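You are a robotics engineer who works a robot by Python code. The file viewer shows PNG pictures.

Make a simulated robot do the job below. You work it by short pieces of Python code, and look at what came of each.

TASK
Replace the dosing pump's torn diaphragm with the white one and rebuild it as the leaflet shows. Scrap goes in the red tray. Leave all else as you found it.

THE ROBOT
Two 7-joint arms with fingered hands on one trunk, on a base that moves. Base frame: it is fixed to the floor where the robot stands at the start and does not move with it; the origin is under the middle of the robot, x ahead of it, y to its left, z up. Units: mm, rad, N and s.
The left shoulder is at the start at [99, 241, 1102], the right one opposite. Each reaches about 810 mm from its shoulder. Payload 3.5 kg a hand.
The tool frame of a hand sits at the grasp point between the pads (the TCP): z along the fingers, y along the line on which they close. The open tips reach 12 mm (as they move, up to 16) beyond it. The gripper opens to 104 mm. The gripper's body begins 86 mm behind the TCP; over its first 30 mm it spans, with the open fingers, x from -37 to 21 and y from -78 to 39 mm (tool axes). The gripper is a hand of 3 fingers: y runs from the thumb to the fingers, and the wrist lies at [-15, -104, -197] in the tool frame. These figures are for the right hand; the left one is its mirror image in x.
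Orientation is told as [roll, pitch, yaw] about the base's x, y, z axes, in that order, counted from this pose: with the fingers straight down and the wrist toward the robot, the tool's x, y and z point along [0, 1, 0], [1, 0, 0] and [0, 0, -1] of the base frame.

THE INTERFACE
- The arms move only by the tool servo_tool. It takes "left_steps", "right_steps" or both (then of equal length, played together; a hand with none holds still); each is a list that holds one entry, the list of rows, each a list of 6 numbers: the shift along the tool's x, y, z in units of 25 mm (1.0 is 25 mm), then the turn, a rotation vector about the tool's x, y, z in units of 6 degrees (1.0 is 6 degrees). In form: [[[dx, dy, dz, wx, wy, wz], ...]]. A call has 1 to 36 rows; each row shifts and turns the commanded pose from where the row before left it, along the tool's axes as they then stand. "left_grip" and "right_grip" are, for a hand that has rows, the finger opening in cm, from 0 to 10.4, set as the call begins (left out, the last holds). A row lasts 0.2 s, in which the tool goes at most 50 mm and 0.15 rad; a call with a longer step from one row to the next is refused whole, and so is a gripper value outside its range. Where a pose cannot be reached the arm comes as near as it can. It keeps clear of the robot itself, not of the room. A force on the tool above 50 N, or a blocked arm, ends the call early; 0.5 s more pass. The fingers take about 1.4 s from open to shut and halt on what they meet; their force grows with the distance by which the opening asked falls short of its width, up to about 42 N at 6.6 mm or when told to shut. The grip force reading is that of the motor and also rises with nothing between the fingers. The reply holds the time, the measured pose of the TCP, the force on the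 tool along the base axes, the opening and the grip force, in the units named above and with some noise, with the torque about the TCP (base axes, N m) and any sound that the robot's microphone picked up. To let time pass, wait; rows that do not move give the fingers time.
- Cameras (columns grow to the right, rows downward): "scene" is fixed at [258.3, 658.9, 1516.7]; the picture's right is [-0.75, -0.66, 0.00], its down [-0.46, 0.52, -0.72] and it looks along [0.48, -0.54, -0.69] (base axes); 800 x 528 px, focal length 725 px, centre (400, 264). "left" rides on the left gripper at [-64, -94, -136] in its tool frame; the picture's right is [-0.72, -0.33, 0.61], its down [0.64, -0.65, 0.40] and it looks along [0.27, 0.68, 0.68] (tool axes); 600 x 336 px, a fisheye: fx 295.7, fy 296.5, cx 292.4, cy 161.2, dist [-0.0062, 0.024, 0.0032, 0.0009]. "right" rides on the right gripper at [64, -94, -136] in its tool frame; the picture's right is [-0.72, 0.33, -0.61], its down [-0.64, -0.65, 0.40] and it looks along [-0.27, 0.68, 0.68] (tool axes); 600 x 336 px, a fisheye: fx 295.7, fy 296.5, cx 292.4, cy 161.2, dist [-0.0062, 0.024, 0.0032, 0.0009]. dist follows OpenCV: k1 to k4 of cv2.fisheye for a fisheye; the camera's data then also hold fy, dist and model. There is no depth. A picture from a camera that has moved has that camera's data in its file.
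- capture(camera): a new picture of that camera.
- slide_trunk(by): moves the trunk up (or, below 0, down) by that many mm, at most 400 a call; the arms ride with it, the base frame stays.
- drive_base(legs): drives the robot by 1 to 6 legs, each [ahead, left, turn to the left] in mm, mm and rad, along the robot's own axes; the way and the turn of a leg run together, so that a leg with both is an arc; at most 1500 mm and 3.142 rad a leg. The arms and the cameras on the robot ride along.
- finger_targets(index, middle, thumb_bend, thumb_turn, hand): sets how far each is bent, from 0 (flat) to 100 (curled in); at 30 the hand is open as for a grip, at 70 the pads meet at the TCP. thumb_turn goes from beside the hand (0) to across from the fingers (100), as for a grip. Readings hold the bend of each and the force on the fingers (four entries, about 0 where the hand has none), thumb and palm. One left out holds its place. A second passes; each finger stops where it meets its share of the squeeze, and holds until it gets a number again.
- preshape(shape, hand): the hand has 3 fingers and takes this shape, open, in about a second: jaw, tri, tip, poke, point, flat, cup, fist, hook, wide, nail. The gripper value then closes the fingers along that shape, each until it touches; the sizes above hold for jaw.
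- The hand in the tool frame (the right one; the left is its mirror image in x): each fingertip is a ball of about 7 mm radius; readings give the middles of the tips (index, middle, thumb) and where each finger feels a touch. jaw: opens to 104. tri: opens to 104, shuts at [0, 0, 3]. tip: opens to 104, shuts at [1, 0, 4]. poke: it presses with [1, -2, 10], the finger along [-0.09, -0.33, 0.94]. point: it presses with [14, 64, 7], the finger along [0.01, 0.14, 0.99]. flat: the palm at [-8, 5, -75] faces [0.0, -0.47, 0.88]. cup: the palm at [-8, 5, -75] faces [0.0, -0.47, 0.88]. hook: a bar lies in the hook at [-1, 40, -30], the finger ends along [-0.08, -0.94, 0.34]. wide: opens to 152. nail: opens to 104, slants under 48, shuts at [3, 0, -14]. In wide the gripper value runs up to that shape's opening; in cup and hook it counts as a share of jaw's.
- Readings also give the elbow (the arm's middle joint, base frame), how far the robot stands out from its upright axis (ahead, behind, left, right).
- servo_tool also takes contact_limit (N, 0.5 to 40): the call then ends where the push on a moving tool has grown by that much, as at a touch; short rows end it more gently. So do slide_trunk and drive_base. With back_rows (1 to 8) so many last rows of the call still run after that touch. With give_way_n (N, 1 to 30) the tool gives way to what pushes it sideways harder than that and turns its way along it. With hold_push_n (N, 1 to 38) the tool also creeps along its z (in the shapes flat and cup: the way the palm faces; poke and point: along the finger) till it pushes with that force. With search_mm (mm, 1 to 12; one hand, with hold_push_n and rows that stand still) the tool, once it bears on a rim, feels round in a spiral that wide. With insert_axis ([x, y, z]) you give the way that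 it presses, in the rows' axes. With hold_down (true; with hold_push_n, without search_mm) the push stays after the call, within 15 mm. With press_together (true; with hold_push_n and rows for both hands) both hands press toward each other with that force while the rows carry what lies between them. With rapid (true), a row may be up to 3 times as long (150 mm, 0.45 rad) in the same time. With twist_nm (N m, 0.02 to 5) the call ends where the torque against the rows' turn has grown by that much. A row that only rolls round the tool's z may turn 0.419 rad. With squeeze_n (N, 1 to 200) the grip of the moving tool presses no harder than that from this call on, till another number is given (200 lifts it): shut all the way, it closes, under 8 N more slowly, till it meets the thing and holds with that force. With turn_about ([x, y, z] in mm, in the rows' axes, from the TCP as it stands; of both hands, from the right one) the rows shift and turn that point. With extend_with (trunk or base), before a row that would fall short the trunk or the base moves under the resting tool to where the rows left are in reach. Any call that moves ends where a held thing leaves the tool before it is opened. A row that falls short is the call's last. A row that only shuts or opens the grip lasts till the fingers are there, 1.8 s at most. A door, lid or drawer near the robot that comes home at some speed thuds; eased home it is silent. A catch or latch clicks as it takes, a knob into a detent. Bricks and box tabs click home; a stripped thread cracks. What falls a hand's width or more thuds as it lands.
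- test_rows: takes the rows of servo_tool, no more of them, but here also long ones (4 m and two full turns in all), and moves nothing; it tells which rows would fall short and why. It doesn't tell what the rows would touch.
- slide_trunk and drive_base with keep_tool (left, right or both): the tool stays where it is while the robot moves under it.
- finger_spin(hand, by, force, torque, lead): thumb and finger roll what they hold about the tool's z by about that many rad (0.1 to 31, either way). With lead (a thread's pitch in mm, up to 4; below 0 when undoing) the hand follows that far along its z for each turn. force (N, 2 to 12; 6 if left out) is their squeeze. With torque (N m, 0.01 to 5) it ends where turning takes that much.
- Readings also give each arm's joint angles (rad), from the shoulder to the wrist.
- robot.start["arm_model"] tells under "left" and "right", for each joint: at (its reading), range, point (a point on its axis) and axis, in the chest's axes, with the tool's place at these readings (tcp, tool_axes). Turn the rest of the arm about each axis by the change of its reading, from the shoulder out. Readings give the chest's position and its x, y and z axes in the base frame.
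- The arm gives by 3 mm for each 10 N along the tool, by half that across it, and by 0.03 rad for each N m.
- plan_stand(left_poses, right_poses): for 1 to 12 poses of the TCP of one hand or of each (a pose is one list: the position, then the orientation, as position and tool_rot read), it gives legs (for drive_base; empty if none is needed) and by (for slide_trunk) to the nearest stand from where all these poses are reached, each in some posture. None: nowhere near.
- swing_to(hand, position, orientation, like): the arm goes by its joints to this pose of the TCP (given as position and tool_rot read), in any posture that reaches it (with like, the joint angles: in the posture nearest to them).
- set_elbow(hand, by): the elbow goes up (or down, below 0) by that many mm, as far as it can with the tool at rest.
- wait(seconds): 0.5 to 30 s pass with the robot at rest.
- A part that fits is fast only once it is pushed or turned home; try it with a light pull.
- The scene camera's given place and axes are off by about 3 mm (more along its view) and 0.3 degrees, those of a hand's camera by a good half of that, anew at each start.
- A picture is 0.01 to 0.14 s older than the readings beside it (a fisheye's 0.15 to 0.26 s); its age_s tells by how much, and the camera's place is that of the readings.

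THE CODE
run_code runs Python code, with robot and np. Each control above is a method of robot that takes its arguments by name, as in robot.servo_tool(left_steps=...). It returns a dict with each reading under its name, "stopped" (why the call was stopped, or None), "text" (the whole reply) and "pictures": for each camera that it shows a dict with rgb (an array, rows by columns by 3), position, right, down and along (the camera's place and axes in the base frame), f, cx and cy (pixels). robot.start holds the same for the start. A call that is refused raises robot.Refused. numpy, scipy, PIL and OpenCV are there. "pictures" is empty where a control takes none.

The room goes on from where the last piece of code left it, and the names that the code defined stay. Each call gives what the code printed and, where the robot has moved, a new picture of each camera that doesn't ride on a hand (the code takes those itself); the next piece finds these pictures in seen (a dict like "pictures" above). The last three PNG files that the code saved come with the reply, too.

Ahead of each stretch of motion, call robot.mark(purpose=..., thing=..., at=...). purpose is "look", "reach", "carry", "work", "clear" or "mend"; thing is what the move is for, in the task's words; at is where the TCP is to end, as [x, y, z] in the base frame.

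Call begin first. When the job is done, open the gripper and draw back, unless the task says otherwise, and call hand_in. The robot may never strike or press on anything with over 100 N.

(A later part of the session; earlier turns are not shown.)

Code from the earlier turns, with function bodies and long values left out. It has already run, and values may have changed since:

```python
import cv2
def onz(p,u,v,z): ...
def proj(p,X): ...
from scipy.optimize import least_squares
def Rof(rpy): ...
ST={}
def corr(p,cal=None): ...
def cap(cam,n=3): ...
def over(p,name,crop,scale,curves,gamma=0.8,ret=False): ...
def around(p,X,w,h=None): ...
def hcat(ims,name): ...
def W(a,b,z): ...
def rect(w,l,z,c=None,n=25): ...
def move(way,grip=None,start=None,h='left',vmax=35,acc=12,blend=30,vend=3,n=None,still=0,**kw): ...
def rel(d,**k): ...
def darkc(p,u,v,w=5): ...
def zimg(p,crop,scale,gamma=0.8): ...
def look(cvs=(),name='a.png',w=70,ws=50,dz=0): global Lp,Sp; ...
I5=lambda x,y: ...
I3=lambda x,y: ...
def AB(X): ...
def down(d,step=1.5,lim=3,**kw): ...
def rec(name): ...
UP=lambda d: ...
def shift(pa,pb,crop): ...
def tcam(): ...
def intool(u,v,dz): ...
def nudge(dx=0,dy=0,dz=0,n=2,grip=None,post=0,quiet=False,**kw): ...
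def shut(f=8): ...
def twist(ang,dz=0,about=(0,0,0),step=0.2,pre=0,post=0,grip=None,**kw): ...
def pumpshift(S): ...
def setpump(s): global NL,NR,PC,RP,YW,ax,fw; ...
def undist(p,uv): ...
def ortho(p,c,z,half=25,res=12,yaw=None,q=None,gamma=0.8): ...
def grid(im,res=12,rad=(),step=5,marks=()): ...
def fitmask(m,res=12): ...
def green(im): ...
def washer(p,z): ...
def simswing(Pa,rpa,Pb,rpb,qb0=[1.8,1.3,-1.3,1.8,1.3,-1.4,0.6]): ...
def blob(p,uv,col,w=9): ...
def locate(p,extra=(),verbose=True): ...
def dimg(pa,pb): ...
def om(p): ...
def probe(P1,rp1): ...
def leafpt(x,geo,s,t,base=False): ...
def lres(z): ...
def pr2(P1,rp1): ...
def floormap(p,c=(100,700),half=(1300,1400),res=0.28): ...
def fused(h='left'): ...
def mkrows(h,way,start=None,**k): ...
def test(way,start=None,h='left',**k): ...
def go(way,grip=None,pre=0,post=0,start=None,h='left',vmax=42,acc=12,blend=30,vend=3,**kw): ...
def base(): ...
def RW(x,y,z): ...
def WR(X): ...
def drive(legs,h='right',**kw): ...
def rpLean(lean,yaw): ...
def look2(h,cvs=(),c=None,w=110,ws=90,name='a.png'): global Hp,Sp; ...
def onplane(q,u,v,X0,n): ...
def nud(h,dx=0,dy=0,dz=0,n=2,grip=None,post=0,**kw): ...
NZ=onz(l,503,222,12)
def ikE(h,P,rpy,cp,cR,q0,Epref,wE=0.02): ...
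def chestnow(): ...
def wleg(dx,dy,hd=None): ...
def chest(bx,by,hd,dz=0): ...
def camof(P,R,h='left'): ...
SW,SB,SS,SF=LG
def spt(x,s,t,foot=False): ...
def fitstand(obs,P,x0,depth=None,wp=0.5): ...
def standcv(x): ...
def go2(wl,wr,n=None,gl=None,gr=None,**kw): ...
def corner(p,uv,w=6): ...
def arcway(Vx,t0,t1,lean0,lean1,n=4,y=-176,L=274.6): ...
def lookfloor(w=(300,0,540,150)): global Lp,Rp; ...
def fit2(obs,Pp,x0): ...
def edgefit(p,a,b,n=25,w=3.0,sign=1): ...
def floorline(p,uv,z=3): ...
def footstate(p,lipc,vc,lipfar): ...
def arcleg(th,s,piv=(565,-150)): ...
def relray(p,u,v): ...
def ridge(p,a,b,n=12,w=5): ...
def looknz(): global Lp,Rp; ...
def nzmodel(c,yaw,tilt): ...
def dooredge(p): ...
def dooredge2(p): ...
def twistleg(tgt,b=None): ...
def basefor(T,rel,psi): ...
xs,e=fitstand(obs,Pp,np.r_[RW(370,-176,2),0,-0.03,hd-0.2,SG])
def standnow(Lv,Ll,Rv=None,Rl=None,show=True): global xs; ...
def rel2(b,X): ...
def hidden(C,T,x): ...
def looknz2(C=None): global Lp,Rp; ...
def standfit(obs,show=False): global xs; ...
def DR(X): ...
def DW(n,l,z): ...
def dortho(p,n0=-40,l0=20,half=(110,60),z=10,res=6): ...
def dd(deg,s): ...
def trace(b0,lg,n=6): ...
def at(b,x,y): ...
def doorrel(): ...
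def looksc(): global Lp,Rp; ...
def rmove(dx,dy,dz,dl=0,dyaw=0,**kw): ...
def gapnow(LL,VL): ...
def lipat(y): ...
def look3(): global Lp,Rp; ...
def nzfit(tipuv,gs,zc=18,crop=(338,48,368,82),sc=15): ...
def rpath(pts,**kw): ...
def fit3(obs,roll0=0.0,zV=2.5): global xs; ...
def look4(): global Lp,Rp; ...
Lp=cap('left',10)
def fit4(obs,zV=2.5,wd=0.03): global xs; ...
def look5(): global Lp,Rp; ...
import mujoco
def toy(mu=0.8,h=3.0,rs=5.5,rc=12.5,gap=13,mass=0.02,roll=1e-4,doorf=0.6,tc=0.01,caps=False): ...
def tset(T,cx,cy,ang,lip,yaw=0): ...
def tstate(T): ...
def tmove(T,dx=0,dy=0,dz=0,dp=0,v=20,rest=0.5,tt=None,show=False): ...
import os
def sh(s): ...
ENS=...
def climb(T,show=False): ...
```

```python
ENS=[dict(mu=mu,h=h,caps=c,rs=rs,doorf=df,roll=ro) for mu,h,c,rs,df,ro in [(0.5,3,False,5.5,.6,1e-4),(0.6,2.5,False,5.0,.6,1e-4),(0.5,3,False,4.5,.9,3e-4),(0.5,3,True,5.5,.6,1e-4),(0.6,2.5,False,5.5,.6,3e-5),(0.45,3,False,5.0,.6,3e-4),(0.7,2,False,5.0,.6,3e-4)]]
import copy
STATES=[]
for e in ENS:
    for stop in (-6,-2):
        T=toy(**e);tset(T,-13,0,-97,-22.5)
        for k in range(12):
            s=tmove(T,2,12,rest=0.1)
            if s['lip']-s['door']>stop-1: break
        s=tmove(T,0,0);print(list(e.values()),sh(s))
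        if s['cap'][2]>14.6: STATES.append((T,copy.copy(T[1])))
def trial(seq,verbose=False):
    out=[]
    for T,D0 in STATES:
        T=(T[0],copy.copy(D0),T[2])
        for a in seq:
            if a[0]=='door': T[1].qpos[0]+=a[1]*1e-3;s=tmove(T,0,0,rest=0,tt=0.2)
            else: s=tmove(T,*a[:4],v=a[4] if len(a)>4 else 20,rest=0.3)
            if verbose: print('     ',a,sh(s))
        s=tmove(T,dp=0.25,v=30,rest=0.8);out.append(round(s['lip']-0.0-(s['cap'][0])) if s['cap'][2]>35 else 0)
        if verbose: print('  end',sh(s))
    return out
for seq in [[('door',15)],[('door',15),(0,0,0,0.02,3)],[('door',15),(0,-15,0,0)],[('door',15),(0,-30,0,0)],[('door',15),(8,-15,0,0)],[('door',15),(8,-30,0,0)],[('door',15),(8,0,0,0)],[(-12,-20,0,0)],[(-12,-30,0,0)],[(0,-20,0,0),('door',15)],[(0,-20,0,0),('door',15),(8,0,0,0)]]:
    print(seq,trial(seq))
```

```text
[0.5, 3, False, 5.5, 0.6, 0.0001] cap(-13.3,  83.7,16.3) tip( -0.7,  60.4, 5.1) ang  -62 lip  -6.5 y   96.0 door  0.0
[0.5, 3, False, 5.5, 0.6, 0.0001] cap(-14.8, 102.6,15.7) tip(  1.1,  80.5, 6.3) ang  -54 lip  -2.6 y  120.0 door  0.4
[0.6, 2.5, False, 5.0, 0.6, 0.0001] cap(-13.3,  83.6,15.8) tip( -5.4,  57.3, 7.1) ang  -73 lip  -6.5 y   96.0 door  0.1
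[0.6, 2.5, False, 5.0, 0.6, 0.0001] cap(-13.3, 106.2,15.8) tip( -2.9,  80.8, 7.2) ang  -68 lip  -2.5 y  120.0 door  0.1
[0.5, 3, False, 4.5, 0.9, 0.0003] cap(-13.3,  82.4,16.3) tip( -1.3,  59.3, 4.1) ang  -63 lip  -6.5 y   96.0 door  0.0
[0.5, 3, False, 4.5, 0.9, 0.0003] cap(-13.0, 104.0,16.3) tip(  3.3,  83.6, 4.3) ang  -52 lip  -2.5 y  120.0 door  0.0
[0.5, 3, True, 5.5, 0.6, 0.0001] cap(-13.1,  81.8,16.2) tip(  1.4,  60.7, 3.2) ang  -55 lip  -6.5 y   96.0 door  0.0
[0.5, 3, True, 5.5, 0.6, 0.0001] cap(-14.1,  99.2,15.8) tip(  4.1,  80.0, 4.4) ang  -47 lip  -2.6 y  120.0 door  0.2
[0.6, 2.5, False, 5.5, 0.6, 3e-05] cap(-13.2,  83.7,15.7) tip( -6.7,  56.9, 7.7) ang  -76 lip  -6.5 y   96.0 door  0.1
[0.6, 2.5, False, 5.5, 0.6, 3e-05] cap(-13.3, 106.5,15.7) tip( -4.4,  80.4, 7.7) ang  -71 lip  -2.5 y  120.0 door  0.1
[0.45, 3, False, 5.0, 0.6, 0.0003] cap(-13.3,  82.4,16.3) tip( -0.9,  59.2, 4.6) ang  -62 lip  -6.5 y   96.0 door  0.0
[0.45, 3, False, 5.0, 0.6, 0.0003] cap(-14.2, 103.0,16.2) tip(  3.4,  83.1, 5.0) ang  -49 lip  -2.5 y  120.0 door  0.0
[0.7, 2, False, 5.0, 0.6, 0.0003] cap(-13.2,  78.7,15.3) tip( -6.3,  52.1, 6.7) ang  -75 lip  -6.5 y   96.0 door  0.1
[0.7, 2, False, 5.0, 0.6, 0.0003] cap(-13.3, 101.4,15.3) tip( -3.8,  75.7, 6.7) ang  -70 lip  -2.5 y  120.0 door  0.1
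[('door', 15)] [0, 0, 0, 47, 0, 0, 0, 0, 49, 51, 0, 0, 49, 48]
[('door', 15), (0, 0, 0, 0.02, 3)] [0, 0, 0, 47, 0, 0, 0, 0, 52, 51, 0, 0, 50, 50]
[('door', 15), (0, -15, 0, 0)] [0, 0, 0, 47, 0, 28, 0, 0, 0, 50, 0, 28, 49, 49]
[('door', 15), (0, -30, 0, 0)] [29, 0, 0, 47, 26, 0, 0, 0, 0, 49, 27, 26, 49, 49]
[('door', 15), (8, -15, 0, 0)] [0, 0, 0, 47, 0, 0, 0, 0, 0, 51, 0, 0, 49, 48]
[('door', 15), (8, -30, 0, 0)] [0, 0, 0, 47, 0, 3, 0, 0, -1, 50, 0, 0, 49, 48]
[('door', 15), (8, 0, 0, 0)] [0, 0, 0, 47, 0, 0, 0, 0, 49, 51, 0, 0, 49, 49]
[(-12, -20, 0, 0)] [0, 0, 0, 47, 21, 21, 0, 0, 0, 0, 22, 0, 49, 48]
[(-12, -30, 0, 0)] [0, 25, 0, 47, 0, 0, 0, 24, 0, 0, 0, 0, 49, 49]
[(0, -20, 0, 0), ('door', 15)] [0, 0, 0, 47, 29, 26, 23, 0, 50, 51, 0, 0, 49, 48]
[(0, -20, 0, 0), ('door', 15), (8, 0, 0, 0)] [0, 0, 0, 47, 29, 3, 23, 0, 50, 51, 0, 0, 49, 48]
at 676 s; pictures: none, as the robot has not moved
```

```python
for i,(T,D0) in enumerate(STATES):
    if i%2==0: continue
    for seq in ([(4,20)]*5,[(4,-20)]*5,[(4,0)]*5):
        T2=(T[0],copy.copy(D0),T[2]);o=[]
        for a in seq:
            s=tmove(T2,*a,rest=0.2);o.append('%3d/%3d/%4.1f/%3d|d%2d'%(s['lip']-s['cap'][0],s['lip']-s['tip'][0],s['tip'][2],s['ang'],s['door']))
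        print(i,seq[0],'  '.join(o))
```

```text
1 (4, 20)  23/  1/ 7.2/-36|d 0   31/  4/ 7.4/ -6|d 0   31/  5/ 7.5/ 19|d 4   35/ 11/ 8.2/ 29|d 4   35/ 15/ 8.1/ 44|d 4
1 (4, -20)  12/ -4/ 6.7/-52|d 5   13/ -3/ 7.4/-51|d 9   16/  0/ 8.1/-55|d11   16/  5/ 8.2/-67|d11   20/  9/ 8.2/-66|d11
1 (4, 0)  11/ -4/ 6.7/-54|d 5    9/ -5/ 6.0/-57|d10    9/ -5/ 5.7/-57|d14    9/ -5/ 5.8/-55|d18    9/ -5/ 5.6/-55|d22
3 (4, 20)  14/  1/ 7.2/-62|d 0   23/  4/ 7.2/-48|d 0   32/  8/ 7.2/-29|d 0   37/ 10/ 7.0/  3|d 0   40/ 15/ 7.1/ 24|d 0
3 (4, -20)  14/  1/ 7.1/-61|d 0   18/  5/ 7.1/-61|d 0   22/  9/ 7.1/-61|d 0   26/ 13/ 7.1/-61|d 0   30/ 17/ 7.1/-61|d 0
3 (4, 0)  14/  1/ 7.2/-62|d 0   18/  4/ 6.7/-59|d 0   21/  7/ 6.4/-58|d 0   24/  9/ 6.3/-57|d 2   26/ 10/ 6.2/-57|d 4
5 (4, 20)  18/ -5/ 5.2/-25|d 0   22/ -3/ 5.3/  8|d 0   19/ -3/ 5.7/ 32|d 7   24/  2/ 6.9/ 39|d 7   24/  8/ 7.1/ 54|d 7
5 (4, -20)  14/ -4/ 4.8/-42|d 0   16/ -3/ 6.0/-43|d 4   20/  2/ 7.1/-50|d 5   21/  7/ 7.1/-59|d 5   25/ 11/ 7.1/-59|d 5
5 (4, 0)  13/ -5/ 4.2/-43|d 0   15/ -4/ 4.7/-41|d 3   17/ -3/ 5.1/-39|d 6   18/ -2/ 5.3/-37|d 9   19/ -2/ 5.7/-36|d13
7 (4, 20)  20/ -3/ 5.4/-25|d 0   23/ -2/ 5.4/ 11|d 2   23/  0/ 6.3/ 31|d 6   24/  6/ 6.5/ 46|d 6   24/ 11/ 6.5/ 61|d 6
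7 (4, -20)  13/ -4/ 6.2/-47|d 5   13/  0/ 6.5/-61|d 5   17/  4/ 6.5/-61|d 5   21/  8/ 6.5/-61|d 5   25/ 12/ 6.5/-61|d 5
7 (4, 0)  11/ -6/ 4.8/-46|d 4   12/ -6/ 5.1/-45|d 9   14/ -5/ 5.3/-43|d12   15/ -4/ 5.6/-42|d14   18/ -1/ 5.5/-42|d15
9 (4, 20)  14/  3/ 7.7/-66|d 0   26/  7/ 7.7/-49|d 0   38/ 12/ 7.7/-23|d 0   41/ 14/ 7.5/  6|d 0   43/ 18/ 7.6/ 28|d 0
9 (4, -20)  16/  3/ 7.7/-64|d 0   18/  7/ 7.6/-65|d 0   22/ 11/ 7.6/-65|d 0   26/ 15/ 7.6/-65|d 0   30/ 19/ 7.6/-65|d 0
9 (4, 0)  15/  3/ 7.7/-64|d 0   19/  6/ 7.3/-62|d 0   22/  9/ 6.9/-62|d 0   24/ 11/ 6.7/-61|d 2   25/ 12/ 6.8/-62|d 5
11 (4, 20)  20/ -4/ 5.4/-22|d 0   22/ -4/ 5.5/  6|d 2   17/ -5/ 5.9/ 31|d11   17/ -3/ 6.6/ 38|d15   19/ -1/ 7.5/ 42|d18
11 (4, -20)  14/ -4/ 6.0/-45|d 3   16/ -3/ 6.9/-45|d 7   19/  1/ 7.6/-51|d 8   18/  6/ 7.6/-63|d 8   22/ 10/ 7.7/-63|d 8
11 (4, 0)  13/ -5/ 5.2/-45|d 3   14/ -5/ 5.6/-44|d 7   15/ -4/ 5.9/-43|d10   16/ -3/ 6.2/-41|d14   17/ -3/ 6.5/-40|d18
13 (4, 20)  14/  2/ 6.7/-64|d 0   19/  4/ 6.7/-56|d 0   27/  7/ 6.7/-42|d 0   36/ 10/ 6.7/-21|d 0   39/ 12/ 6.5/  8|d 0
13 (4, -20)  14/  0/ 6.7/-59|d 0   18/  4/ 6.6/-59|d 0   22/  8/ 6.6/-59|d 0   26/ 12/ 6.6/-59|d 0   30/ 16/ 6.6/-59|d 0
13 (4, 0)  14/  2/ 6.7/-64|d 0   18/  4/ 6.5/-58|d 0   22/  6/ 6.1/-56|d 0   24/  8/ 5.9/-55|d 2   26/ 10/ 5.8/-54|d 4
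at 676 s; pictures: none, as the robot has not moved
```

```python
def tmove(T,dx=0,dy=0,dz=0,dp=0,v=20,rest=0.5,tt=None,show=False,dw=0):
    M_,D_,g=T;c0=D_.ctrl.copy();d=np.array([dx*1e-3,dy*1e-3,dz*1e-3,dw,dp]);n=int(1000*(tt or max(0.3,np.linalg.norm([dx,dy,dz,dp*190,dw*100])/v)))
    for i in range(0,n,4):
        s=min(1,(i+4)/n);e=min(0.5,200/n);s=(s*s/(2*e) if s<e else (s-e/2 if s<1-e else 1-e-(1-s)**2/(2*e)))/(1-e)
        D_.ctrl[:]=c0+d*s;mujoco.mj_step(M_,D_,4)
    if rest: mujoco.mj_step(M_,D_,int(rest*1000))
    s=tstate(T)
    if show: print((dx,dy,dz,dp),s)
    return s
ENS2=ENS+[dict(mu=0.8,h=3,caps=False,rs=5.5,doorf=.9,roll=1e-4),dict(mu=0.6,h=3,caps=False,rs=5.5,doorf=.9,roll=1e-3)]
def run(seq,init=(-20.5,0,-168,-57,0.085),ens=ENS2,full=False):
    o=[]
    for e in ens:
        T=toy(**e);tset(T,*init)
        for a in seq:
            s=tmove(T,*a[:2],dw=a[2] if len(a)>2 else 0,rest=0.2,v=a[3] if len(a)>3 else 20)
            if full: print('    ',a,sh(s))
        o.append('%4d|y%3d|d%2d'%(s['ang'],s['cap'][1],s['door']))
    return ' '.join(o)
for psi in (0.085,0.2,0.3):
  for sl in (-2,-1,-0.4,0,0.5):
    seq=[(5,0,psi-0.085),(26,26*sl)]
    print(psi,sl,run(seq))
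```

```text
0.085 -2 -165|y-27|d10 -149|y-25|d 8 -146|y-22|d 7 -125|y-20|d 3 -159|y-29|d 8 -163|y-26|d 9 -126|y-18|d 4 -124|y-17|d 4 -112|y-11|d 0
0.085 -1 -163|y-18|d14 -159|y-18|d11 -156|y-14|d11 -143|y-12|d 8 -163|y-22|d11 -175|y-16|d 9 -136|y -8|d 8 -126|y -3|d 6 -136|y -7|d 8
0.085 -0.4 -175|y -9|d13 -158|y -5|d16 -166|y -6|d15 -145|y  0|d 0 -159|y -6|d16 -175|y -9|d13 -153|y -2|d16 -150|y -1|d14 -160|y -4|d15
0.085 0 -175|y -3|d14 -171|y -1|d15 -175|y -3|d13 -160|y  3|d16 -171|y -1|d15 -175|y -3|d14 -170|y  0|d15 -172|y -1|d14 -175|y -3|d13
0.085 0.5 -179|y  5|d12  176|y  3|d15 -179|y  5|d11  172|y  1|d15  176|y  3|d15 -179|y  5|d12  176|y  2|d14  176|y  3|d14  179|y  4|d12
0.2 -2 -165|y-19|d 4 -151|y-20|d 5 -162|y-19|d 4 -137|y-21|d 3 -157|y-21|d 7 -168|y-18|d 2 -133|y-13|d 3 -130|y-12|d 3 -119|y -9|d 0
0.2 -1 -164|y-12|d10 -137|y -6|d 8 -160|y-11|d11 -131|y -6|d 6 -136|y -6|d 8 -168|y-11|d 8 -127|y -3|d 6 -121|y -1|d 4 -139|y -6|d 8
0.2 -0.4 -168|y -5|d14 -151|y -1|d16 -168|y -6|d13 -144|y -1|d12 -154|y -2|d16 -168|y -5|d13 -148|y  0|d16 -147|y  1|d14 -161|y -3|d15
0.2 0 -168|y  0|d16 -168|y  0|d16 -168|y  0|d14 -159|y  3|d16 -168|y  0|d16 -168|y  0|d16 -168|y  0|d16 -168|y  0|d15 -168|y  0|d14
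0.2 0.5 -174|y  8|d14 -176|y  7|d14 -175|y  7|d12  174|y  4|d16 -176|y  7|d14 -174|y  8|d14 -177|y  7|d14 -176|y  7|d12 -175|y  7|d12
0.3 -2 -163|y-17|d 0 -163|y-13|d 0 -163|y-15|d 0 -146|y-19|d 2 -163|y-15|d 0 -163|y-16|d 0 -145|y -8|d 0 -152|y-11|d 0 -135|y -5|d 0
0.3 -1 -159|y -9|d 9 -133|y -5|d 7 -153|y -9|d10 -125|y -3|d 3 -131|y -4|d 6 -162|y -8|d 6 -124|y -2|d 4 -119|y -1|d 3 -133|y -4|d 7
0.3 -0.4 -162|y -3|d13 -146|y  0|d15 -161|y -3|d13 -137|y  2|d10 -146|y  0|d15 -163|y -2|d13 -142|y  2|d15 -142|y  3|d14 -153|y -1|d14
0.3 0 -163|y  2|d17 -162|y  3|d17 -163|y  2|d15 -159|y  4|d16 -162|y  3|d17 -163|y  3|d16 -162|y  3|d17 -163|y  2|d16 -163|y  2|d15
0.3 0.5 -167|y 12|d15 -177|y  8|d14 -168|y 11|d13  179|y  8|d17 -176|y  8|d15 -166|y 12|d15 -177|y  7|d14 -176|y  8|d13 -169|y 11|d13
at 676 s; pictures: none, as the robot has not moved
```

```python
fit4([(Lp,'LL',(398,144.7)),(Lp,'VL',(504,95.5)),(Lp,'lip',(348.3,15))])
print([lipat(y) for y in (60,-100,-160,-250)])
print('rib foot',WR(onz(corr(Lp),300+357/4,10+385/4,4)),'cam',WR(corr(Lp)['position']))
L=lambda a,b:np.linspace(a,b,40)
rib=lambda s,f,b:np.vstack([L(spt(xs,s,f,True),spt(xs,s,b)),L(spt(xs,s,0),spt(xs,s,f,True))])
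im=over(Lp,None,(320,0,520,160),7,standcv(xs)+[rib(124,180,260),rib(-124,180,260)],gamma=0.55);im.save('a.png')
```

```text
[649.292, 814.691, 2.741, 0.005, -0.012, 0.302, -2.33, 263.558] [ 0.2 -0.2 -0.1  0.2 -0.1  0.1  0.  -0.  -0.  -0.1  0.1  0.3] yaw 0.087
[(np.float64(519.9), np.float64(6.0)), (np.float64(533.8), np.float64(5.2)), (np.float64(539.0), np.float64(5.0)), (np.float64(546.8), np.float64(4.6))]
rib foot [519.5 -16.    4. ] cam [422.2 321.4 407.4]
at 676 s; pictures: a.png
```

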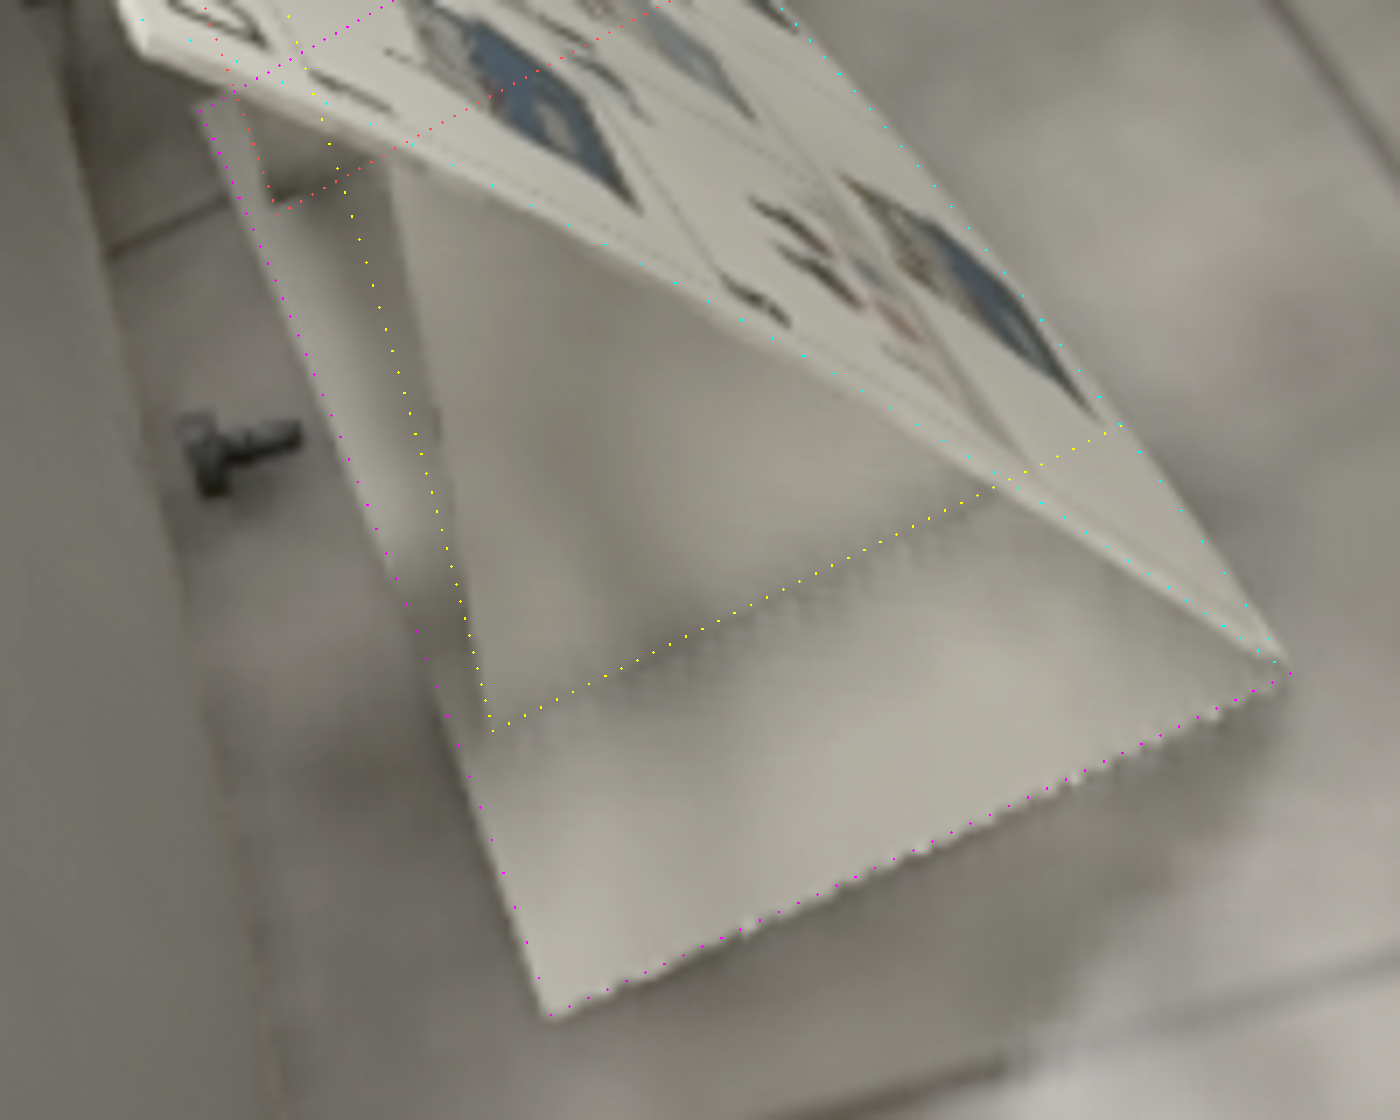

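```python
robot.mark(purpose='mend',thing='fallen nozzle',at=[float(x) for x in RW(505,-175,233.5)])
r=rmove(12,-10,-0.6,-0.12,0.15,vmax=4,contact_limit=12)
look5()
```

```text
t 680.1 stop: None | P [789.7, 844.4, 234.1] rot [-0.005, 0.356, 0.377] F [1.1, 0.2, -0.9] T [-0.01, 0.13, -0.12] gap 0.0 gf 32.0 
    tips [[4.9, -0.6, 2.3], [-10.8, 0.1, 1.9], [-0.3, -12.9, 2.4]] ff [21.8, 9.9, 0.1, 0.1, 31.4, 0.0]
    > left_mean force: [0.03, 0.13, 0.25]
    > right_mean force: [-0.3, 0.59, -0.55]
    > right_touch: [[5.4, -4.3, 2.4], [-10.8, -5.8, 0.5], [-2.1, -8.0, 3.1]]
    > right joints allow a turn about the tool's z of: [0.698, -0.175]
    > stops so far: 1
    rows 17 camP [789.2 844.8 232.3] [-0.0024, 0.3564, 0.3771] q [1.169, 0.192, -2.082, 0.733, -2.414, 0.408, -1.876] elbow [689.2, 699.8, 695.8]
[568.0, 240.0, 430.0, 349.0] [ 491.6 -158.9  233.2]
door [67.2  6.9 19.7 32.7 45.6 58.5 71.4 84.5]
at 680 s; pictures: scene, a.png
```

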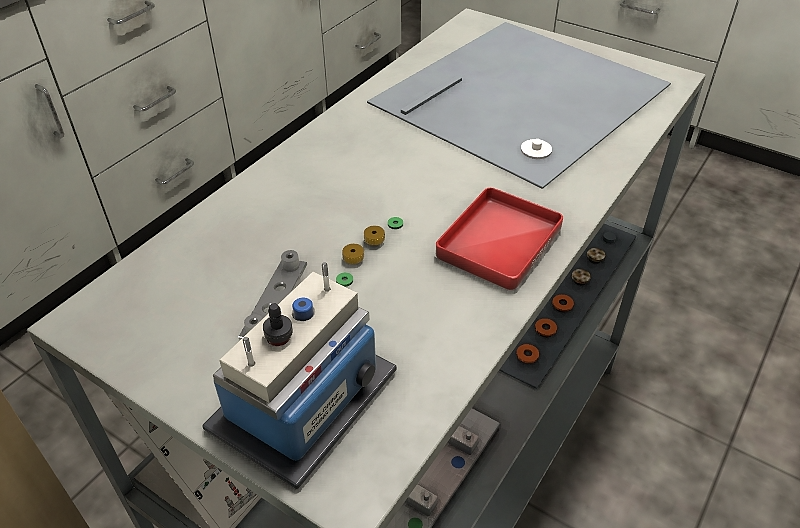

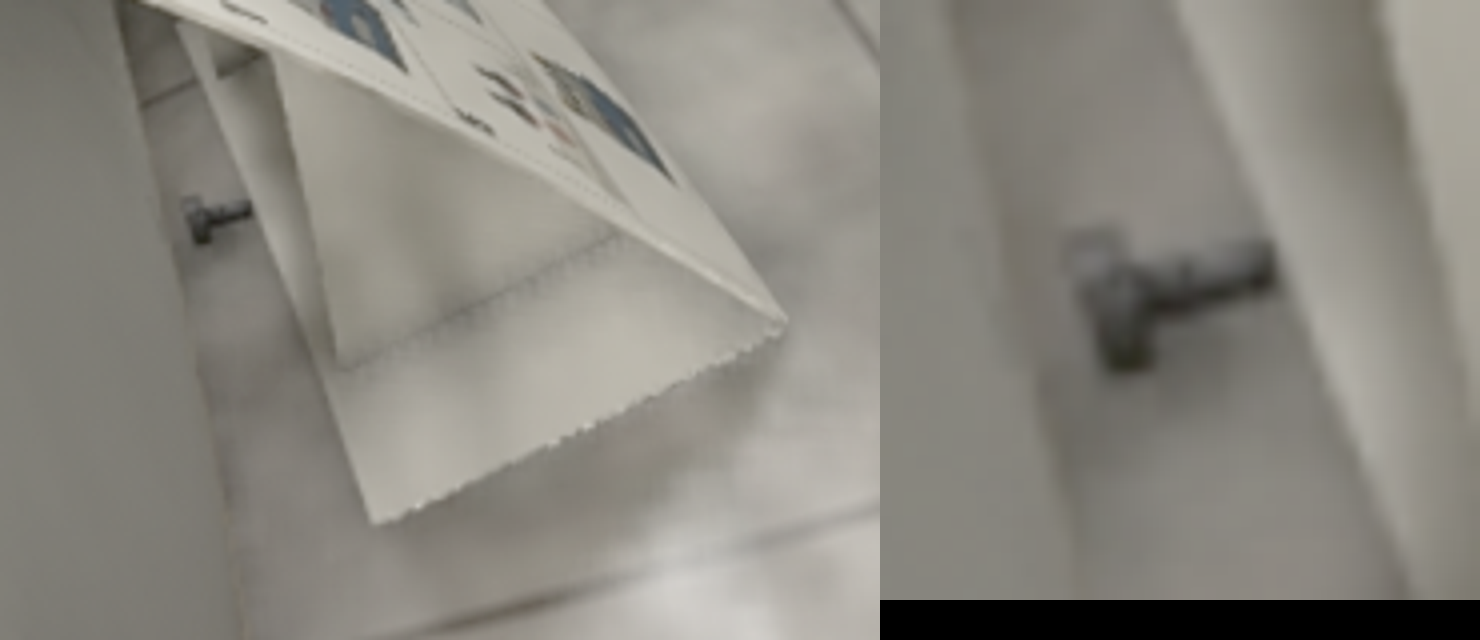

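```python
from scipy.ndimage import map_coordinates
def edgepts(g,uv,w,sign):
    d=np.gradient(uv,axis=0);d/=np.linalg.norm(d,axis=1)[:,None];nn=np.c_[-d[:,1],d[:,0]];s=np.linspace(-w,w,int(20*w)+1);out=[];st=[]
    for c,n_ in zip(uv,nn):
        pts=c+s[:,None]*n_;v=map_coordinates(g,[pts[:,1],pts[:,0]],order=3);gr=sign*np.gradient(v)*10;k=np.argmax(gr);out.append(pts[k]);st.append(gr[k])
    return np.array(out),nn,np.array(st)
def standfit(p=None,flat=True,show=True):
    global xs,PP0
    p=p or Lp;q=corr(p);g=cv2.GaussianBlur(cv2.cvtColor(p['rgb'],cv2.COLOR_RGB2GRAY).astype(np.float32),(0,0),0.6)
    Pr,rr=fused('right');tt=np.array(ST['right_fingertips']);Pp=Pr+Rof(rr)@((tt[:2].mean(0)+tt[2])/2)
    x=xs.copy();x[:2]+=(Pp-spt(x,x[6],x[7]))[:2]
    E=[(lambda x:np.array([spt(x,s,SF,True) for s in np.linspace(200,-200,40)]),1),(lambda x:np.array([spt(x,SW/2,t,True) for t in np.linspace(15,180,20)]),1)]
    for w in (7,3,2):
        obs=[]
        for fn,sg in E:
            uv=proj(q,fn(x));pt,nn,st=edgepts(g,uv,w,sg);ok=(st>3)&(uv[:,1]>3)&(uv[:,0]<596);obs.append((fn,pt,nn,ok))
        def f(x):
            e=[((proj(q,fn(x))-pt)*nn).sum(1)[ok]*0.6 for fn,pt,nn,ok in obs]
            return np.r_[np.concatenate(e),0.4*(spt(x,x[6],x[7])-Pp),0.3*(x[6]+2),0.3*(x[7]-263.5),0.5*(x[2]-2.5)*flat,100*x[3]]
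        x=least_squares(f,x,loss='soft_l1',f_scale=0.4).x
    xs=x
    if show: print('stand V',WR(x[:3]),'roll %.3f pitch %.3f yaw %.3f pinch s %.1f t %.1f'%(x[3],x[4],x[5]-base()[2],x[6],x[7]),'n',[int(o[3].sum()) for o in obs],'lip mid',WR(spt(x,0,SF,True)))
def nzc(cx,cy,ang,zc=13.3,zt=5.3):
    t=np.arcsin((zc-zt)/28.75);a=np.radians(ang);ax_=np.array([np.cos(a)*np.cos(t),np.sin(a)*np.cos(t),-np.sin(t)]);e1=np.cross(ax_,[0,0,1]);e1/=np.linalg.norm(e1);e2=np.cross(ax_,e1);th=np.linspace(0,6.283,40)[:,None]
    ring=lambda s,r:np.array([RW(*x) for x in np.array([cx,cy,zc])+s*ax_+r*(np.cos(th)*e1+np.sin(th)*e2)])
    return [np.vstack([ring(-4.75,12.5),ring(4.75,12.5)]),np.vstack([ring(28.75,5.3),ring(16,5.3)])]
def look6(c=None,flat=True):
    global Lp
    Lp=cap('left',12);print('door',dooredge2(cap('scene'))[[1,2,3,4,6,7]]);standfit(flat=flat);view6(c)
def view6(c=None):
    global NZ
    NZ=c or NZ;cr=around(Lp,RW(NZ[0]-5,NZ[1],10),20,22)
    hcat([over(Lp,None,(300,0,520,170),3,standcv(xs),gamma=0.5),over(Lp,None,cr,11,[],gamma=0.45),over(Lp,None,cr,11,nzc(*NZ)+standcv(xs)[1:],gamma=0.45)],'a.png');print('crop',cr,'lip at nozzle',lipat(NZ[1]))
standfit();view6((575.5,-156,-168))
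```

```text
stand V [ 359.1 -170.7    2.3] roll 0.000 pitch -0.007 yaw 0.098 pinch s -2.8 t 263.4 n [40, 20] lip mid [ 548.  -152.1    3.6]
crop (332, 42, 372, 86) lip at nozzle (np.float64(548.4), np.float64(3.6))
at 680 s; pictures: a.png
```

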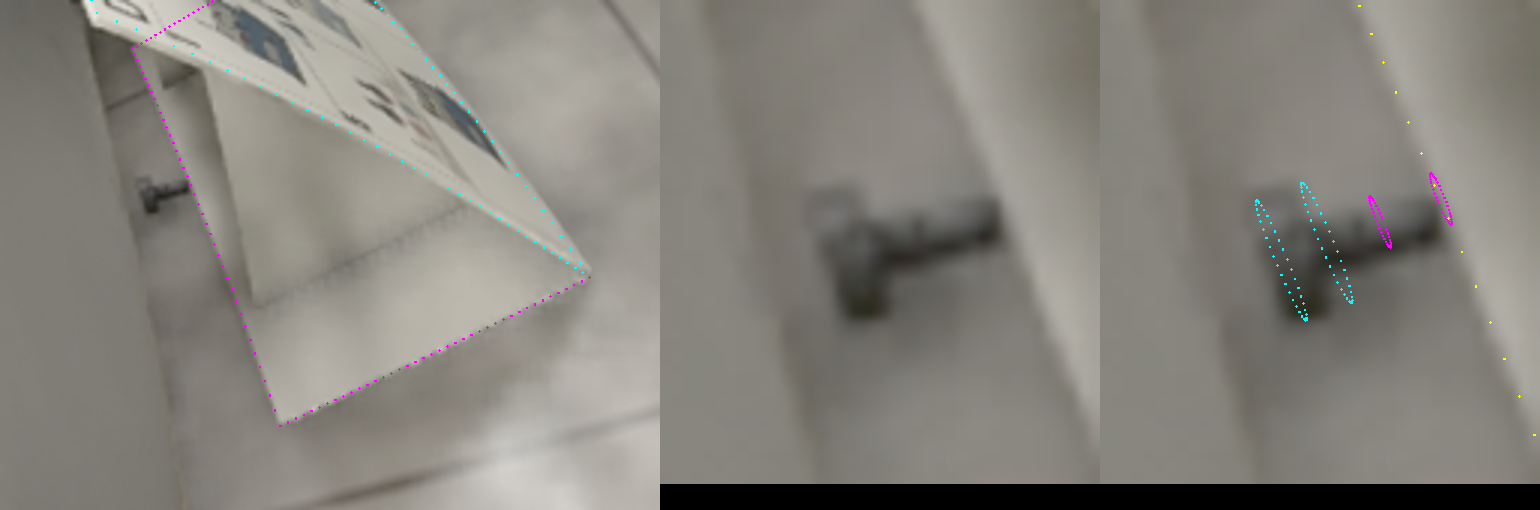

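```python
r=rmove(16,-32,-0.6,-0.03,0,vmax=5,contact_limit=12)
look6((590,-170,-155))
```

```text
t 682.3 stop: None | P [812.2, 816.9, 234.0] rot [-0.005, 0.327, 0.379] F [-0.8, 1.1, 0.0] T [-0.06, 0.13, -0.1] gap 0.0 gf 32.5 
    tips [[5.6, -1.4, 1.9], [-10.8, 0.1, 1.9], [-1.1, -11.2, 3.9]] ff [21.9, 10.9, 0.0, 0.1, 33.0, 0.0]
    > left_mean force: [0.41, -0.29, 0.2]
    > right_mean force: [-0.59, 0.59, -0.26]
    > right_touch: [[6.0, -4.0, 2.3], [-11.4, -4.5, 1.5], [-0.5, -8.6, 4.4]]
    > right joints allow a turn about the tool's z of: [0.698, 0.0]
    > stops so far: 1
    rows 8 camP [810.4 817.2 234.1] [-0.0036, 0.3264, 0.3778] q [1.175, 0.227, -2.096, 0.682, -2.375, 0.326, -1.927] elbow [690.2, 693.5, 697.9]
[580.0, 240.0, 430.0, 358.0] [ 507.  -190.4  234. ]
door [ 6.9 19.8 32.7 45.6 71.4 84.5]
stand V [ 373.6 -202.     2.3] roll 0.000 pitch -0.002 yaw 0.100 pinch s -3.4 t 263.7 n [40, 20] lip mid [ 562.5 -183.1    2.7]
crop (326, 41, 366, 85) lip at nozzle (np.float64(561.2), np.float64(2.7))
at 682 s; pictures: scene, a.png
```

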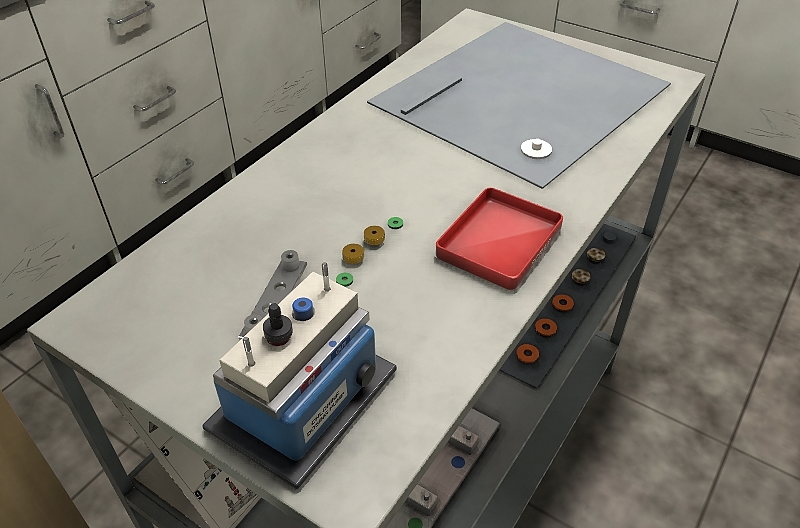

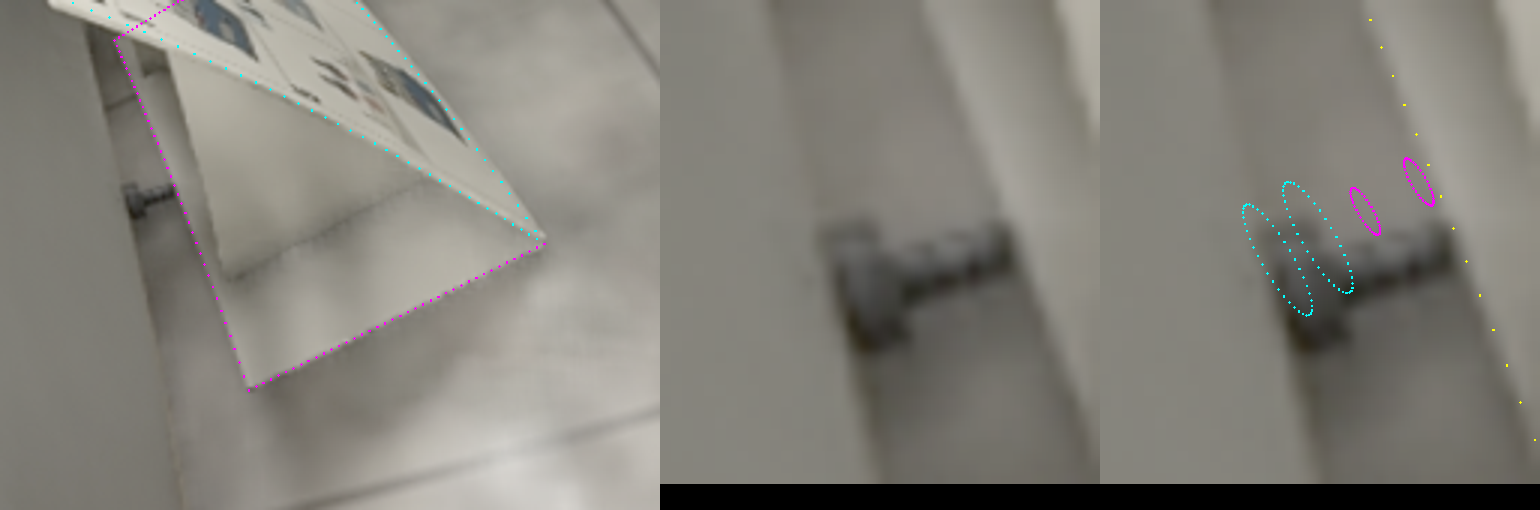

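```python
cr=(326,45,366,85)
ims=[over(Lp,None,cr,12,[],gamma=0.45)]
for c in [(589,-156,-172),(589,-156,-162)]:
    ims.append(over(Lp,None,cr,12,nzc(*c),gamma=0.45))
hcat(ims,'a.png')
Rp=cap('right',8)
cr=around(Rp,RW(580,-156,10),30,30);print(cr)
hcat([over(Rp,None,cr,10,[],gamma=0.5),over(Rp,None,cr,10,nzc(589,-156,-172),gamma=0.5)],'b.png')
# door lower edge
for uv in [(326+165/11,41+230/11),(326+215/11,41+470/11),(326+105/11,41+10/11)]: print(WR(onz(corr(Lp),*uv,13)))
```

```text
(196, 129, 256, 189)
[ 595.4 -178.    13. ]
[ 593.4 -107.9   13. ]
[ 600.3 -256.5   13. ]
at 682 s; pictures: a.png, b.png
```

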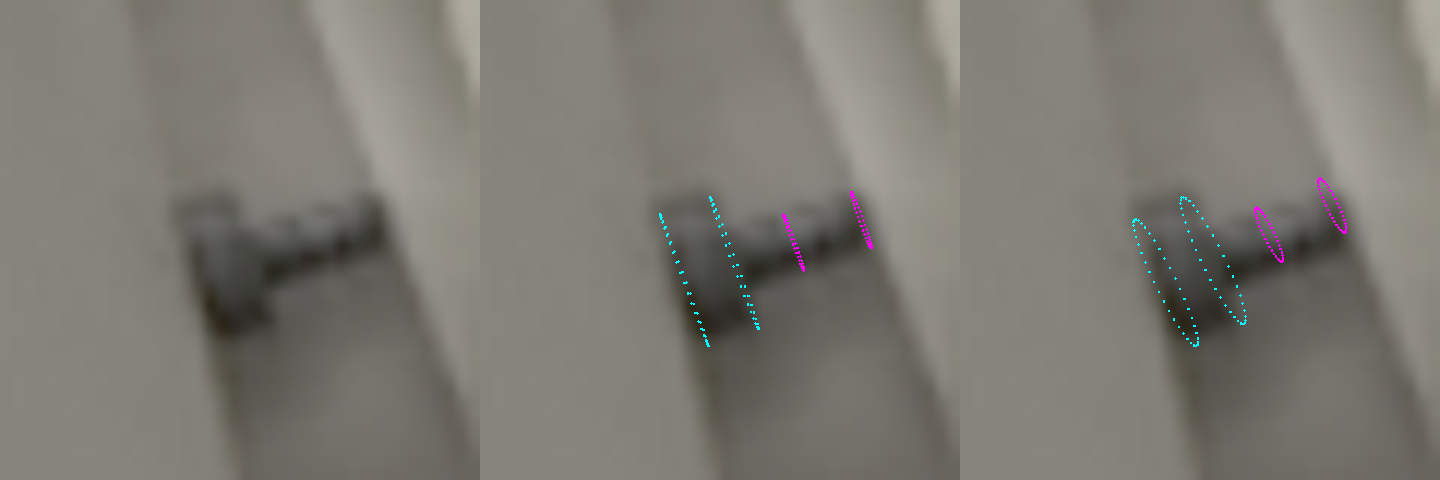

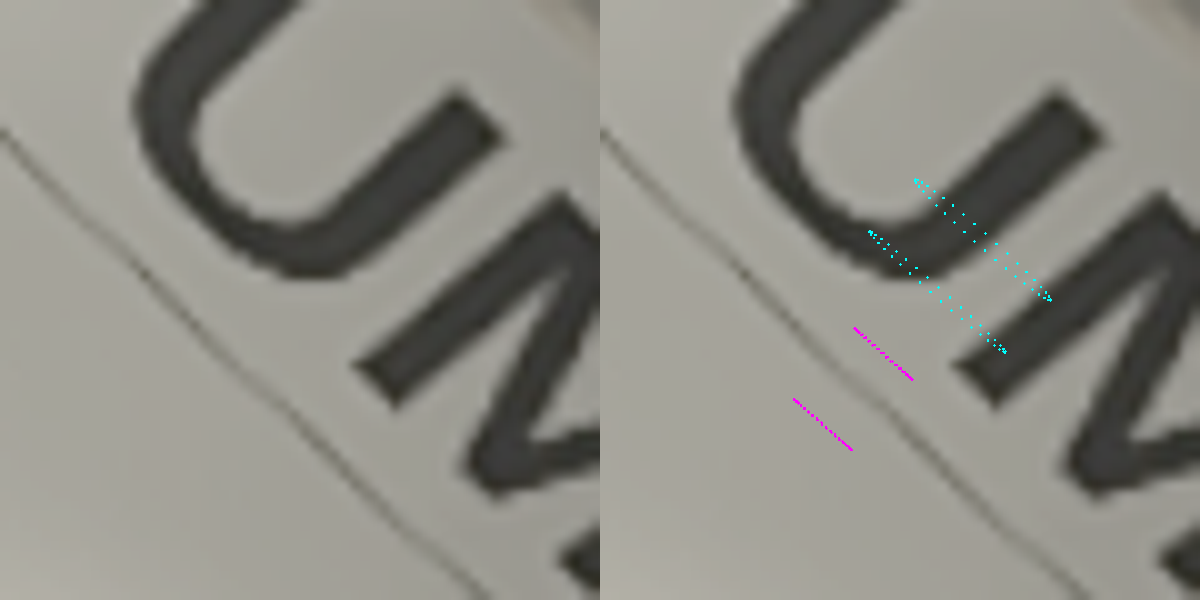

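```python
def toy(mu=0.8,h=3.0,rs=5.5,rc=12.5,gap=13,mass=0.02,roll=1e-4,doorf=0.6,tc=0.01,caps=False,muf=None,mud=None,poly=0,spin=0.002,imp=10):
    m=1e-3;muf=muf or mu;mud=mud or mu;cc=' contype="0" conaffinity="1"'
    stem=f'<geom type="capsule" size="{rs*m} {(24-rs)/2*m}" pos="0 0 {(4.75+(24-rs)/2)*m}" mass="{mass*0.35}"{cc}/>' if caps else f'<geom type="cylinder" size="{rs*m} {12*m}" pos="0 0 {16.75*m}" mass="{mass*0.35}"{cc}/>'
    capg=f'<geom type="cylinder" size="{rc*m} {4.75*m}" mass="{mass*0.65}"{cc}/>' if not poly else ''.join(f'<geom type="box" size="{rc*m} {rc*m*np.tan(np.pi/poly)} {4.75*m}" euler="0 0 {360/poly*k}" mass="{mass*1.3/poly}"{cc}/>' for k in range(poly//2))
    fr=lambda u:f'friction="{u} {spin} {roll}" priority="1" contype="1" conaffinity="0"'
    xml=f'''<mujoco><option timestep="0.001" cone="elliptic" impratio="{imp}" integrator="implicitfast"><flag multiccd="enable"/></option>
    <default><geom condim="6" solref="{tc} 1" solimp="0.95 0.99 0.001"/></default>
    <worldbody><geom type="plane" size="2 2 .1" {fr(muf)}/>
    <body name="door" pos="0.02 0 {(gap+100)*m}"><joint type="slide" axis="1 0 0" frictionloss="{doorf}" damping="5"/><geom type="box" size=".02 .5 .1" mass="15" {fr(mud)}/></body>
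    <body name="pl" pos="0 0 0" gravcomp="1"><joint name="x" type="slide" axis="1 0 0"/><joint name="y" type="slide" axis="0 1 0"/><joint name="z" type="slide" axis="0 0 1"/><joint name="w" type="hinge" axis="0 0 1" armature="0.01"/><joint name="p" type="hinge" axis="0 -1 0" pos="-.19 0 0" armature="0.01"/>
      <geom type="box" size=".095 .209 {h/2*m}" pos="-.095 0 {h/2*m}" mass="1" {fr(mu)}/></body>
    <body name="nz"><freejoint/>{capg}{stem}</body></worldbody>
    <actuator><position joint="x" kp="5000" kv="150"/><position joint="y" kp="5000" kv="150"/><position joint="z" kp="2000" kv="100"/><position joint="w" kp="200" kv="4"/><position joint="p" kp="200" kv="4"/></actuator></mujoco>'''
    M_=mujoco.MjModel.from_xml_string(xml);return M_,mujoco.MjData(M_),dict(rs=rs,rc=rc,h=h)
for poly in (0,12):
 for h in (2,3,4):
  for mu,muf in [(0.3,0.3),(0.4,0.4),(0.35,0.7),(0.5,0.5),(0.5,0.9)]:
    o=[]
    for roll in (1e-4,1e-3):
        T=toy(mu=mu,muf=muf,h=h,roll=roll,poly=poly);tset(T,-17,0,-170,-48.5,0.1);s=tmove(T,14.5,-31,v=25);o.append('y %5.1f ang %4d x %5.1f'%(s['cap'][1],s['ang'],s['cap'][0]))
    print(poly,h,mu,muf,o)
```

```text
0 2 0.3 0.3 ['y -12.2 ang -174 x  -9.1', 'y  -5.7 ang -157 x  -9.7']
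0 2 0.4 0.4 ['y -15.1 ang -174 x  -8.8', 'y  -5.4 ang -149 x -10.6']
0 2 0.35 0.7 ['y -19.4 ang -175 x  -8.3', 'y  -6.0 ang -146 x -11.0']
0 2 0.5 0.5 ['y -16.0 ang -170 x  -8.1', 'y  -5.1 ang -147 x -10.9']
0 2 0.5 0.9 ['y -13.2 ang -164 x  -8.3', 'y  -4.7 ang -143 x -11.5']
0 3 0.3 0.3 ['y -12.4 ang -174 x  -8.8', 'y  -7.6 ang -165 x  -8.8']
0 3 0.4 0.4 ['y -14.1 ang -174 x  -8.6', 'y  -7.2 ang -154 x  -9.5']
0 3 0.35 0.7 ['y -14.9 ang -174 x  -8.5', 'y  -7.9 ang -151 x  -9.8']
0 3 0.5 0.5 ['y -14.8 ang -174 x  -8.5', 'y  -5.8 ang -148 x -10.3']
0 3 0.5 0.9 ['y -12.5 ang -164 x  -8.3', 'y  -5.8 ang -144 x -10.9']
0 4 0.3 0.3 ['y -13.4 ang -174 x  -8.4', 'y  -8.8 ang -170 x  -8.5']
0 4 0.4 0.4 ['y -14.7 ang -174 x  -8.3', 'y  -9.2 ang -162 x  -8.5']
0 4 0.35 0.7 ['y -15.0 ang -174 x  -8.2', 'y -10.4 ang -161 x  -8.5']
0 4 0.5 0.5 ['y -14.9 ang -174 x  -8.2', 'y  -7.1 ang -152 x  -9.1']
0 4 0.5 0.9 ['y  -9.8 ang -157 x  -8.5', 'y  -6.7 ang -147 x  -9.8']
12 2 0.3 0.3 ['y   2.5 ang -136 x -13.6', 'y   2.4 ang -138 x -13.3']
12 2 0.4 0.4 ['y   2.6 ang -131 x -14.8', 'y   2.5 ang -132 x -14.6']
12 2 0.35 0.7 ['y   2.6 ang -128 x -15.7', 'y   2.5 ang -128 x -15.7']
12 2 0.5 0.5 ['y   2.6 ang -130 x -15.3', 'y   2.5 ang -130 x -15.1']
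12 2 0.5 0.9 ['y   2.6 ang -127 x -16.0', 'y   2.5 ang -127 x -16.0']
12 3 0.3 0.3 ['y   2.4 ang -136 x -13.0', 'y   2.4 ang -137 x -12.8']
12 3 0.4 0.4 ['y   2.6 ang -130 x -14.5', 'y   2.6 ang -131 x -14.2']
12 3 0.35 0.7 ['y   2.6 ang -127 x -15.5', 'y   2.6 ang -127 x -15.4']
12 3 0.5 0.5 ['y   2.6 ang -128 x -15.0', 'y   2.6 ang -129 x -14.7']
12 3 0.5 0.9 ['y   2.5 ang -126 x -15.8', 'y   2.5 ang -126 x -15.8']
12 4 0.3 0.3 ['y   2.4 ang -136 x -12.6', 'y   2.3 ang -136 x -12.5']
12 4 0.4 0.4 ['y   2.6 ang -129 x -14.3', 'y   2.6 ang -130 x -13.9']
12 4 0.35 0.7 ['y   2.7 ang -126 x -15.2', 'y   2.6 ang -126 x -15.1']
12 4 0.5 0.5 ['y   2.5 ang -127 x -14.9', 'y   2.6 ang -128 x -14.6']
12 4 0.5 0.9 ['y   2.5 ang -124 x -15.7', 'y   2.5 ang -124 x -15.6']
at 682 s; pictures: none, as the robot has not moved
```

```python
ENS3=[dict(mu=mu,muf=muf,h=h,roll=ro,caps=c) for mu,muf,h,ro,c in [(0.2,0.5,3,1e-3,False),(0.3,0.3,3,1e-3,False),(0.35,0.7,3,1e-4,False),(0.5,0.5,3,1e-4,False),(0.5,0.9,2.5,1e-3,True),(0.25,0.8,3,3e-4,False)]]
def lower(T,F=1.5):
    M_,D_,g=T
    for k in range(100):
        tmove(T,dz=-0.25,tt=0.04,rest=0.04)
        if -D_.actuator_force[2]>F: break
    return D_.qpos[3]*1e3
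for ov,dx,dy in [(7,-4,40),(9,-8,50),(9,-12,55),(7,0,35)]:
  print('overlap',ov,dx,dy)
  for e in ENS3:
    T=toy(**e);tset(T,-5.5,0,-173,-36.5,0.1);tmove(T,-1,0,18);tmove(T,ov+3,0);z=lower(T);s=tmove(T,dx,dy);print('   z %.1f F %.1f'%(z,-T[1].actuator_force[2]),sh(s))
```

```text
overlap 7 -4 40
   z 11.9 F 1.7 cap( -6.4,   4.4,13.2) tip(-33.7,   0.7, 5.0) ang -172 lip -31.6 y   40.0 door  0.1
   z 11.9 F 0.9 cap( -5.8,  23.0,13.3) tip(-33.3,  21.1, 5.1) ang -176 lip -31.5 y   40.0 door  0.0
   z 11.9 F 3.6 cap(-16.8,  29.1,12.9) tip(-36.9,  10.3, 4.9) ang -137 lip -31.7 y   39.9 door  0.5
   z 11.9 F 1.4 cap( -9.0,  31.2,13.2) tip(-34.7,  21.5, 5.0) ang -159 lip -31.6 y   40.0 door  0.0
   z 10.6 F 2.2 cap(-13.8,  26.9,13.2) tip(-33.8,   8.7, 3.3) ang -138 lip -31.6 y   39.9 door  0.4
   z 11.9 F 3.3 cap(-15.3,  26.5,13.0) tip(-36.6,   8.9, 4.9) ang -141 lip -31.6 y   39.9 door  0.5
overlap 9 -8 50
   z 12.5 F 0.7 cap( -6.4,   3.6,13.2) tip(-33.8,   0.2, 5.1) ang -173 lip -33.5 y   50.0 door  0.1
   z 12.6 F 0.3 cap( -8.1,  32.3,13.3) tip(-34.7,  25.0, 5.2) ang -165 lip -33.5 y   50.0 door  0.0
   z 12.5 F 3.1 cap(-19.7,  33.0,12.9) tip(-38.3,  12.5, 5.0) ang -132 lip -33.7 y   49.9 door  0.5
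   z 12.6 F 0.2 cap(-13.5,  43.8,13.3) tip(-33.1,  24.4, 5.2) ang -135 lip -33.5 y   50.0 door  0.0
   z 11.4 F 1.6 cap(-16.4,  29.1,13.2) tip(-34.9,   9.4, 3.3) ang -133 lip -33.6 y   50.0 door  0.2
   z 12.5 F 2.6 cap(-17.6,  29.1,13.0) tip(-37.7,  10.2, 5.0) ang -137 lip -33.6 y   50.0 door  0.4
overlap 9 -12 55
   z 12.5 F 0.0 cap( -6.2,   2.2,13.3) tip(-33.7,  -0.7, 5.3) ang -174 lip -37.5 y   55.0 door  0.0
   z 12.6 F 0.0 cap( -9.4,  29.1,13.3) tip(-35.1,  19.0, 5.3) ang -158 lip -37.5 y   55.0 door  0.0
   z 12.5 F 2.4 cap(-22.9,  34.7,13.0) tip(-39.5,  12.7, 5.0) ang -127 lip -37.6 y   54.9 door  0.4
   z 12.6 F 0.1 cap(-20.3,  46.6,13.3) tip(-35.6,  23.7, 5.2) ang -124 lip -37.5 y   55.0 door  0.0
   z 11.4 F 0.0 cap( -7.6,   7.6,13.3) tip(-34.0,   1.9, 3.6) ang -168 lip -37.5 y   55.0 door  0.1
   z 12.5 F 0.0 cap( -7.1,   6.0,13.3) tip(-34.2,   1.1, 5.3) ang -170 lip -37.5 y   55.0 door  0.1
overlap 7 0 35
   z 11.9 F 2.8 cap( -6.6,   7.3,13.0) tip(-33.7,   2.2, 4.9) ang -169 lip -27.6 y   35.0 door  0.4
   z 11.9 F 1.8 cap( -4.8,  19.1,13.2) tip(-32.4,  19.1, 5.0) ang -180 lip -27.6 y   35.0 door  0.2
   z 11.9 F 4.2 cap(-13.3,  25.2,12.9) tip(-35.5,   8.8, 4.9) ang -144 lip -27.7 y   34.9 door  0.6
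   z 11.9 F 2.0 cap( -5.8,  23.5,13.1) tip(-33.3,  21.2, 5.0) ang -175 lip -27.6 y   35.0 door  0.1
   z 10.6 F 3.1 cap(-10.9,  24.4,13.1) tip(-32.9,   8.7, 3.2) ang -144 lip -27.7 y   34.9 door  0.6
   z 11.9 F 3.8 cap(-12.7,  23.0,12.9) tip(-35.6,   7.6, 4.9) ang -146 lip -27.7 y   34.9 door  0.6
at 682 s; pictures: none, as the robot has not moved
```

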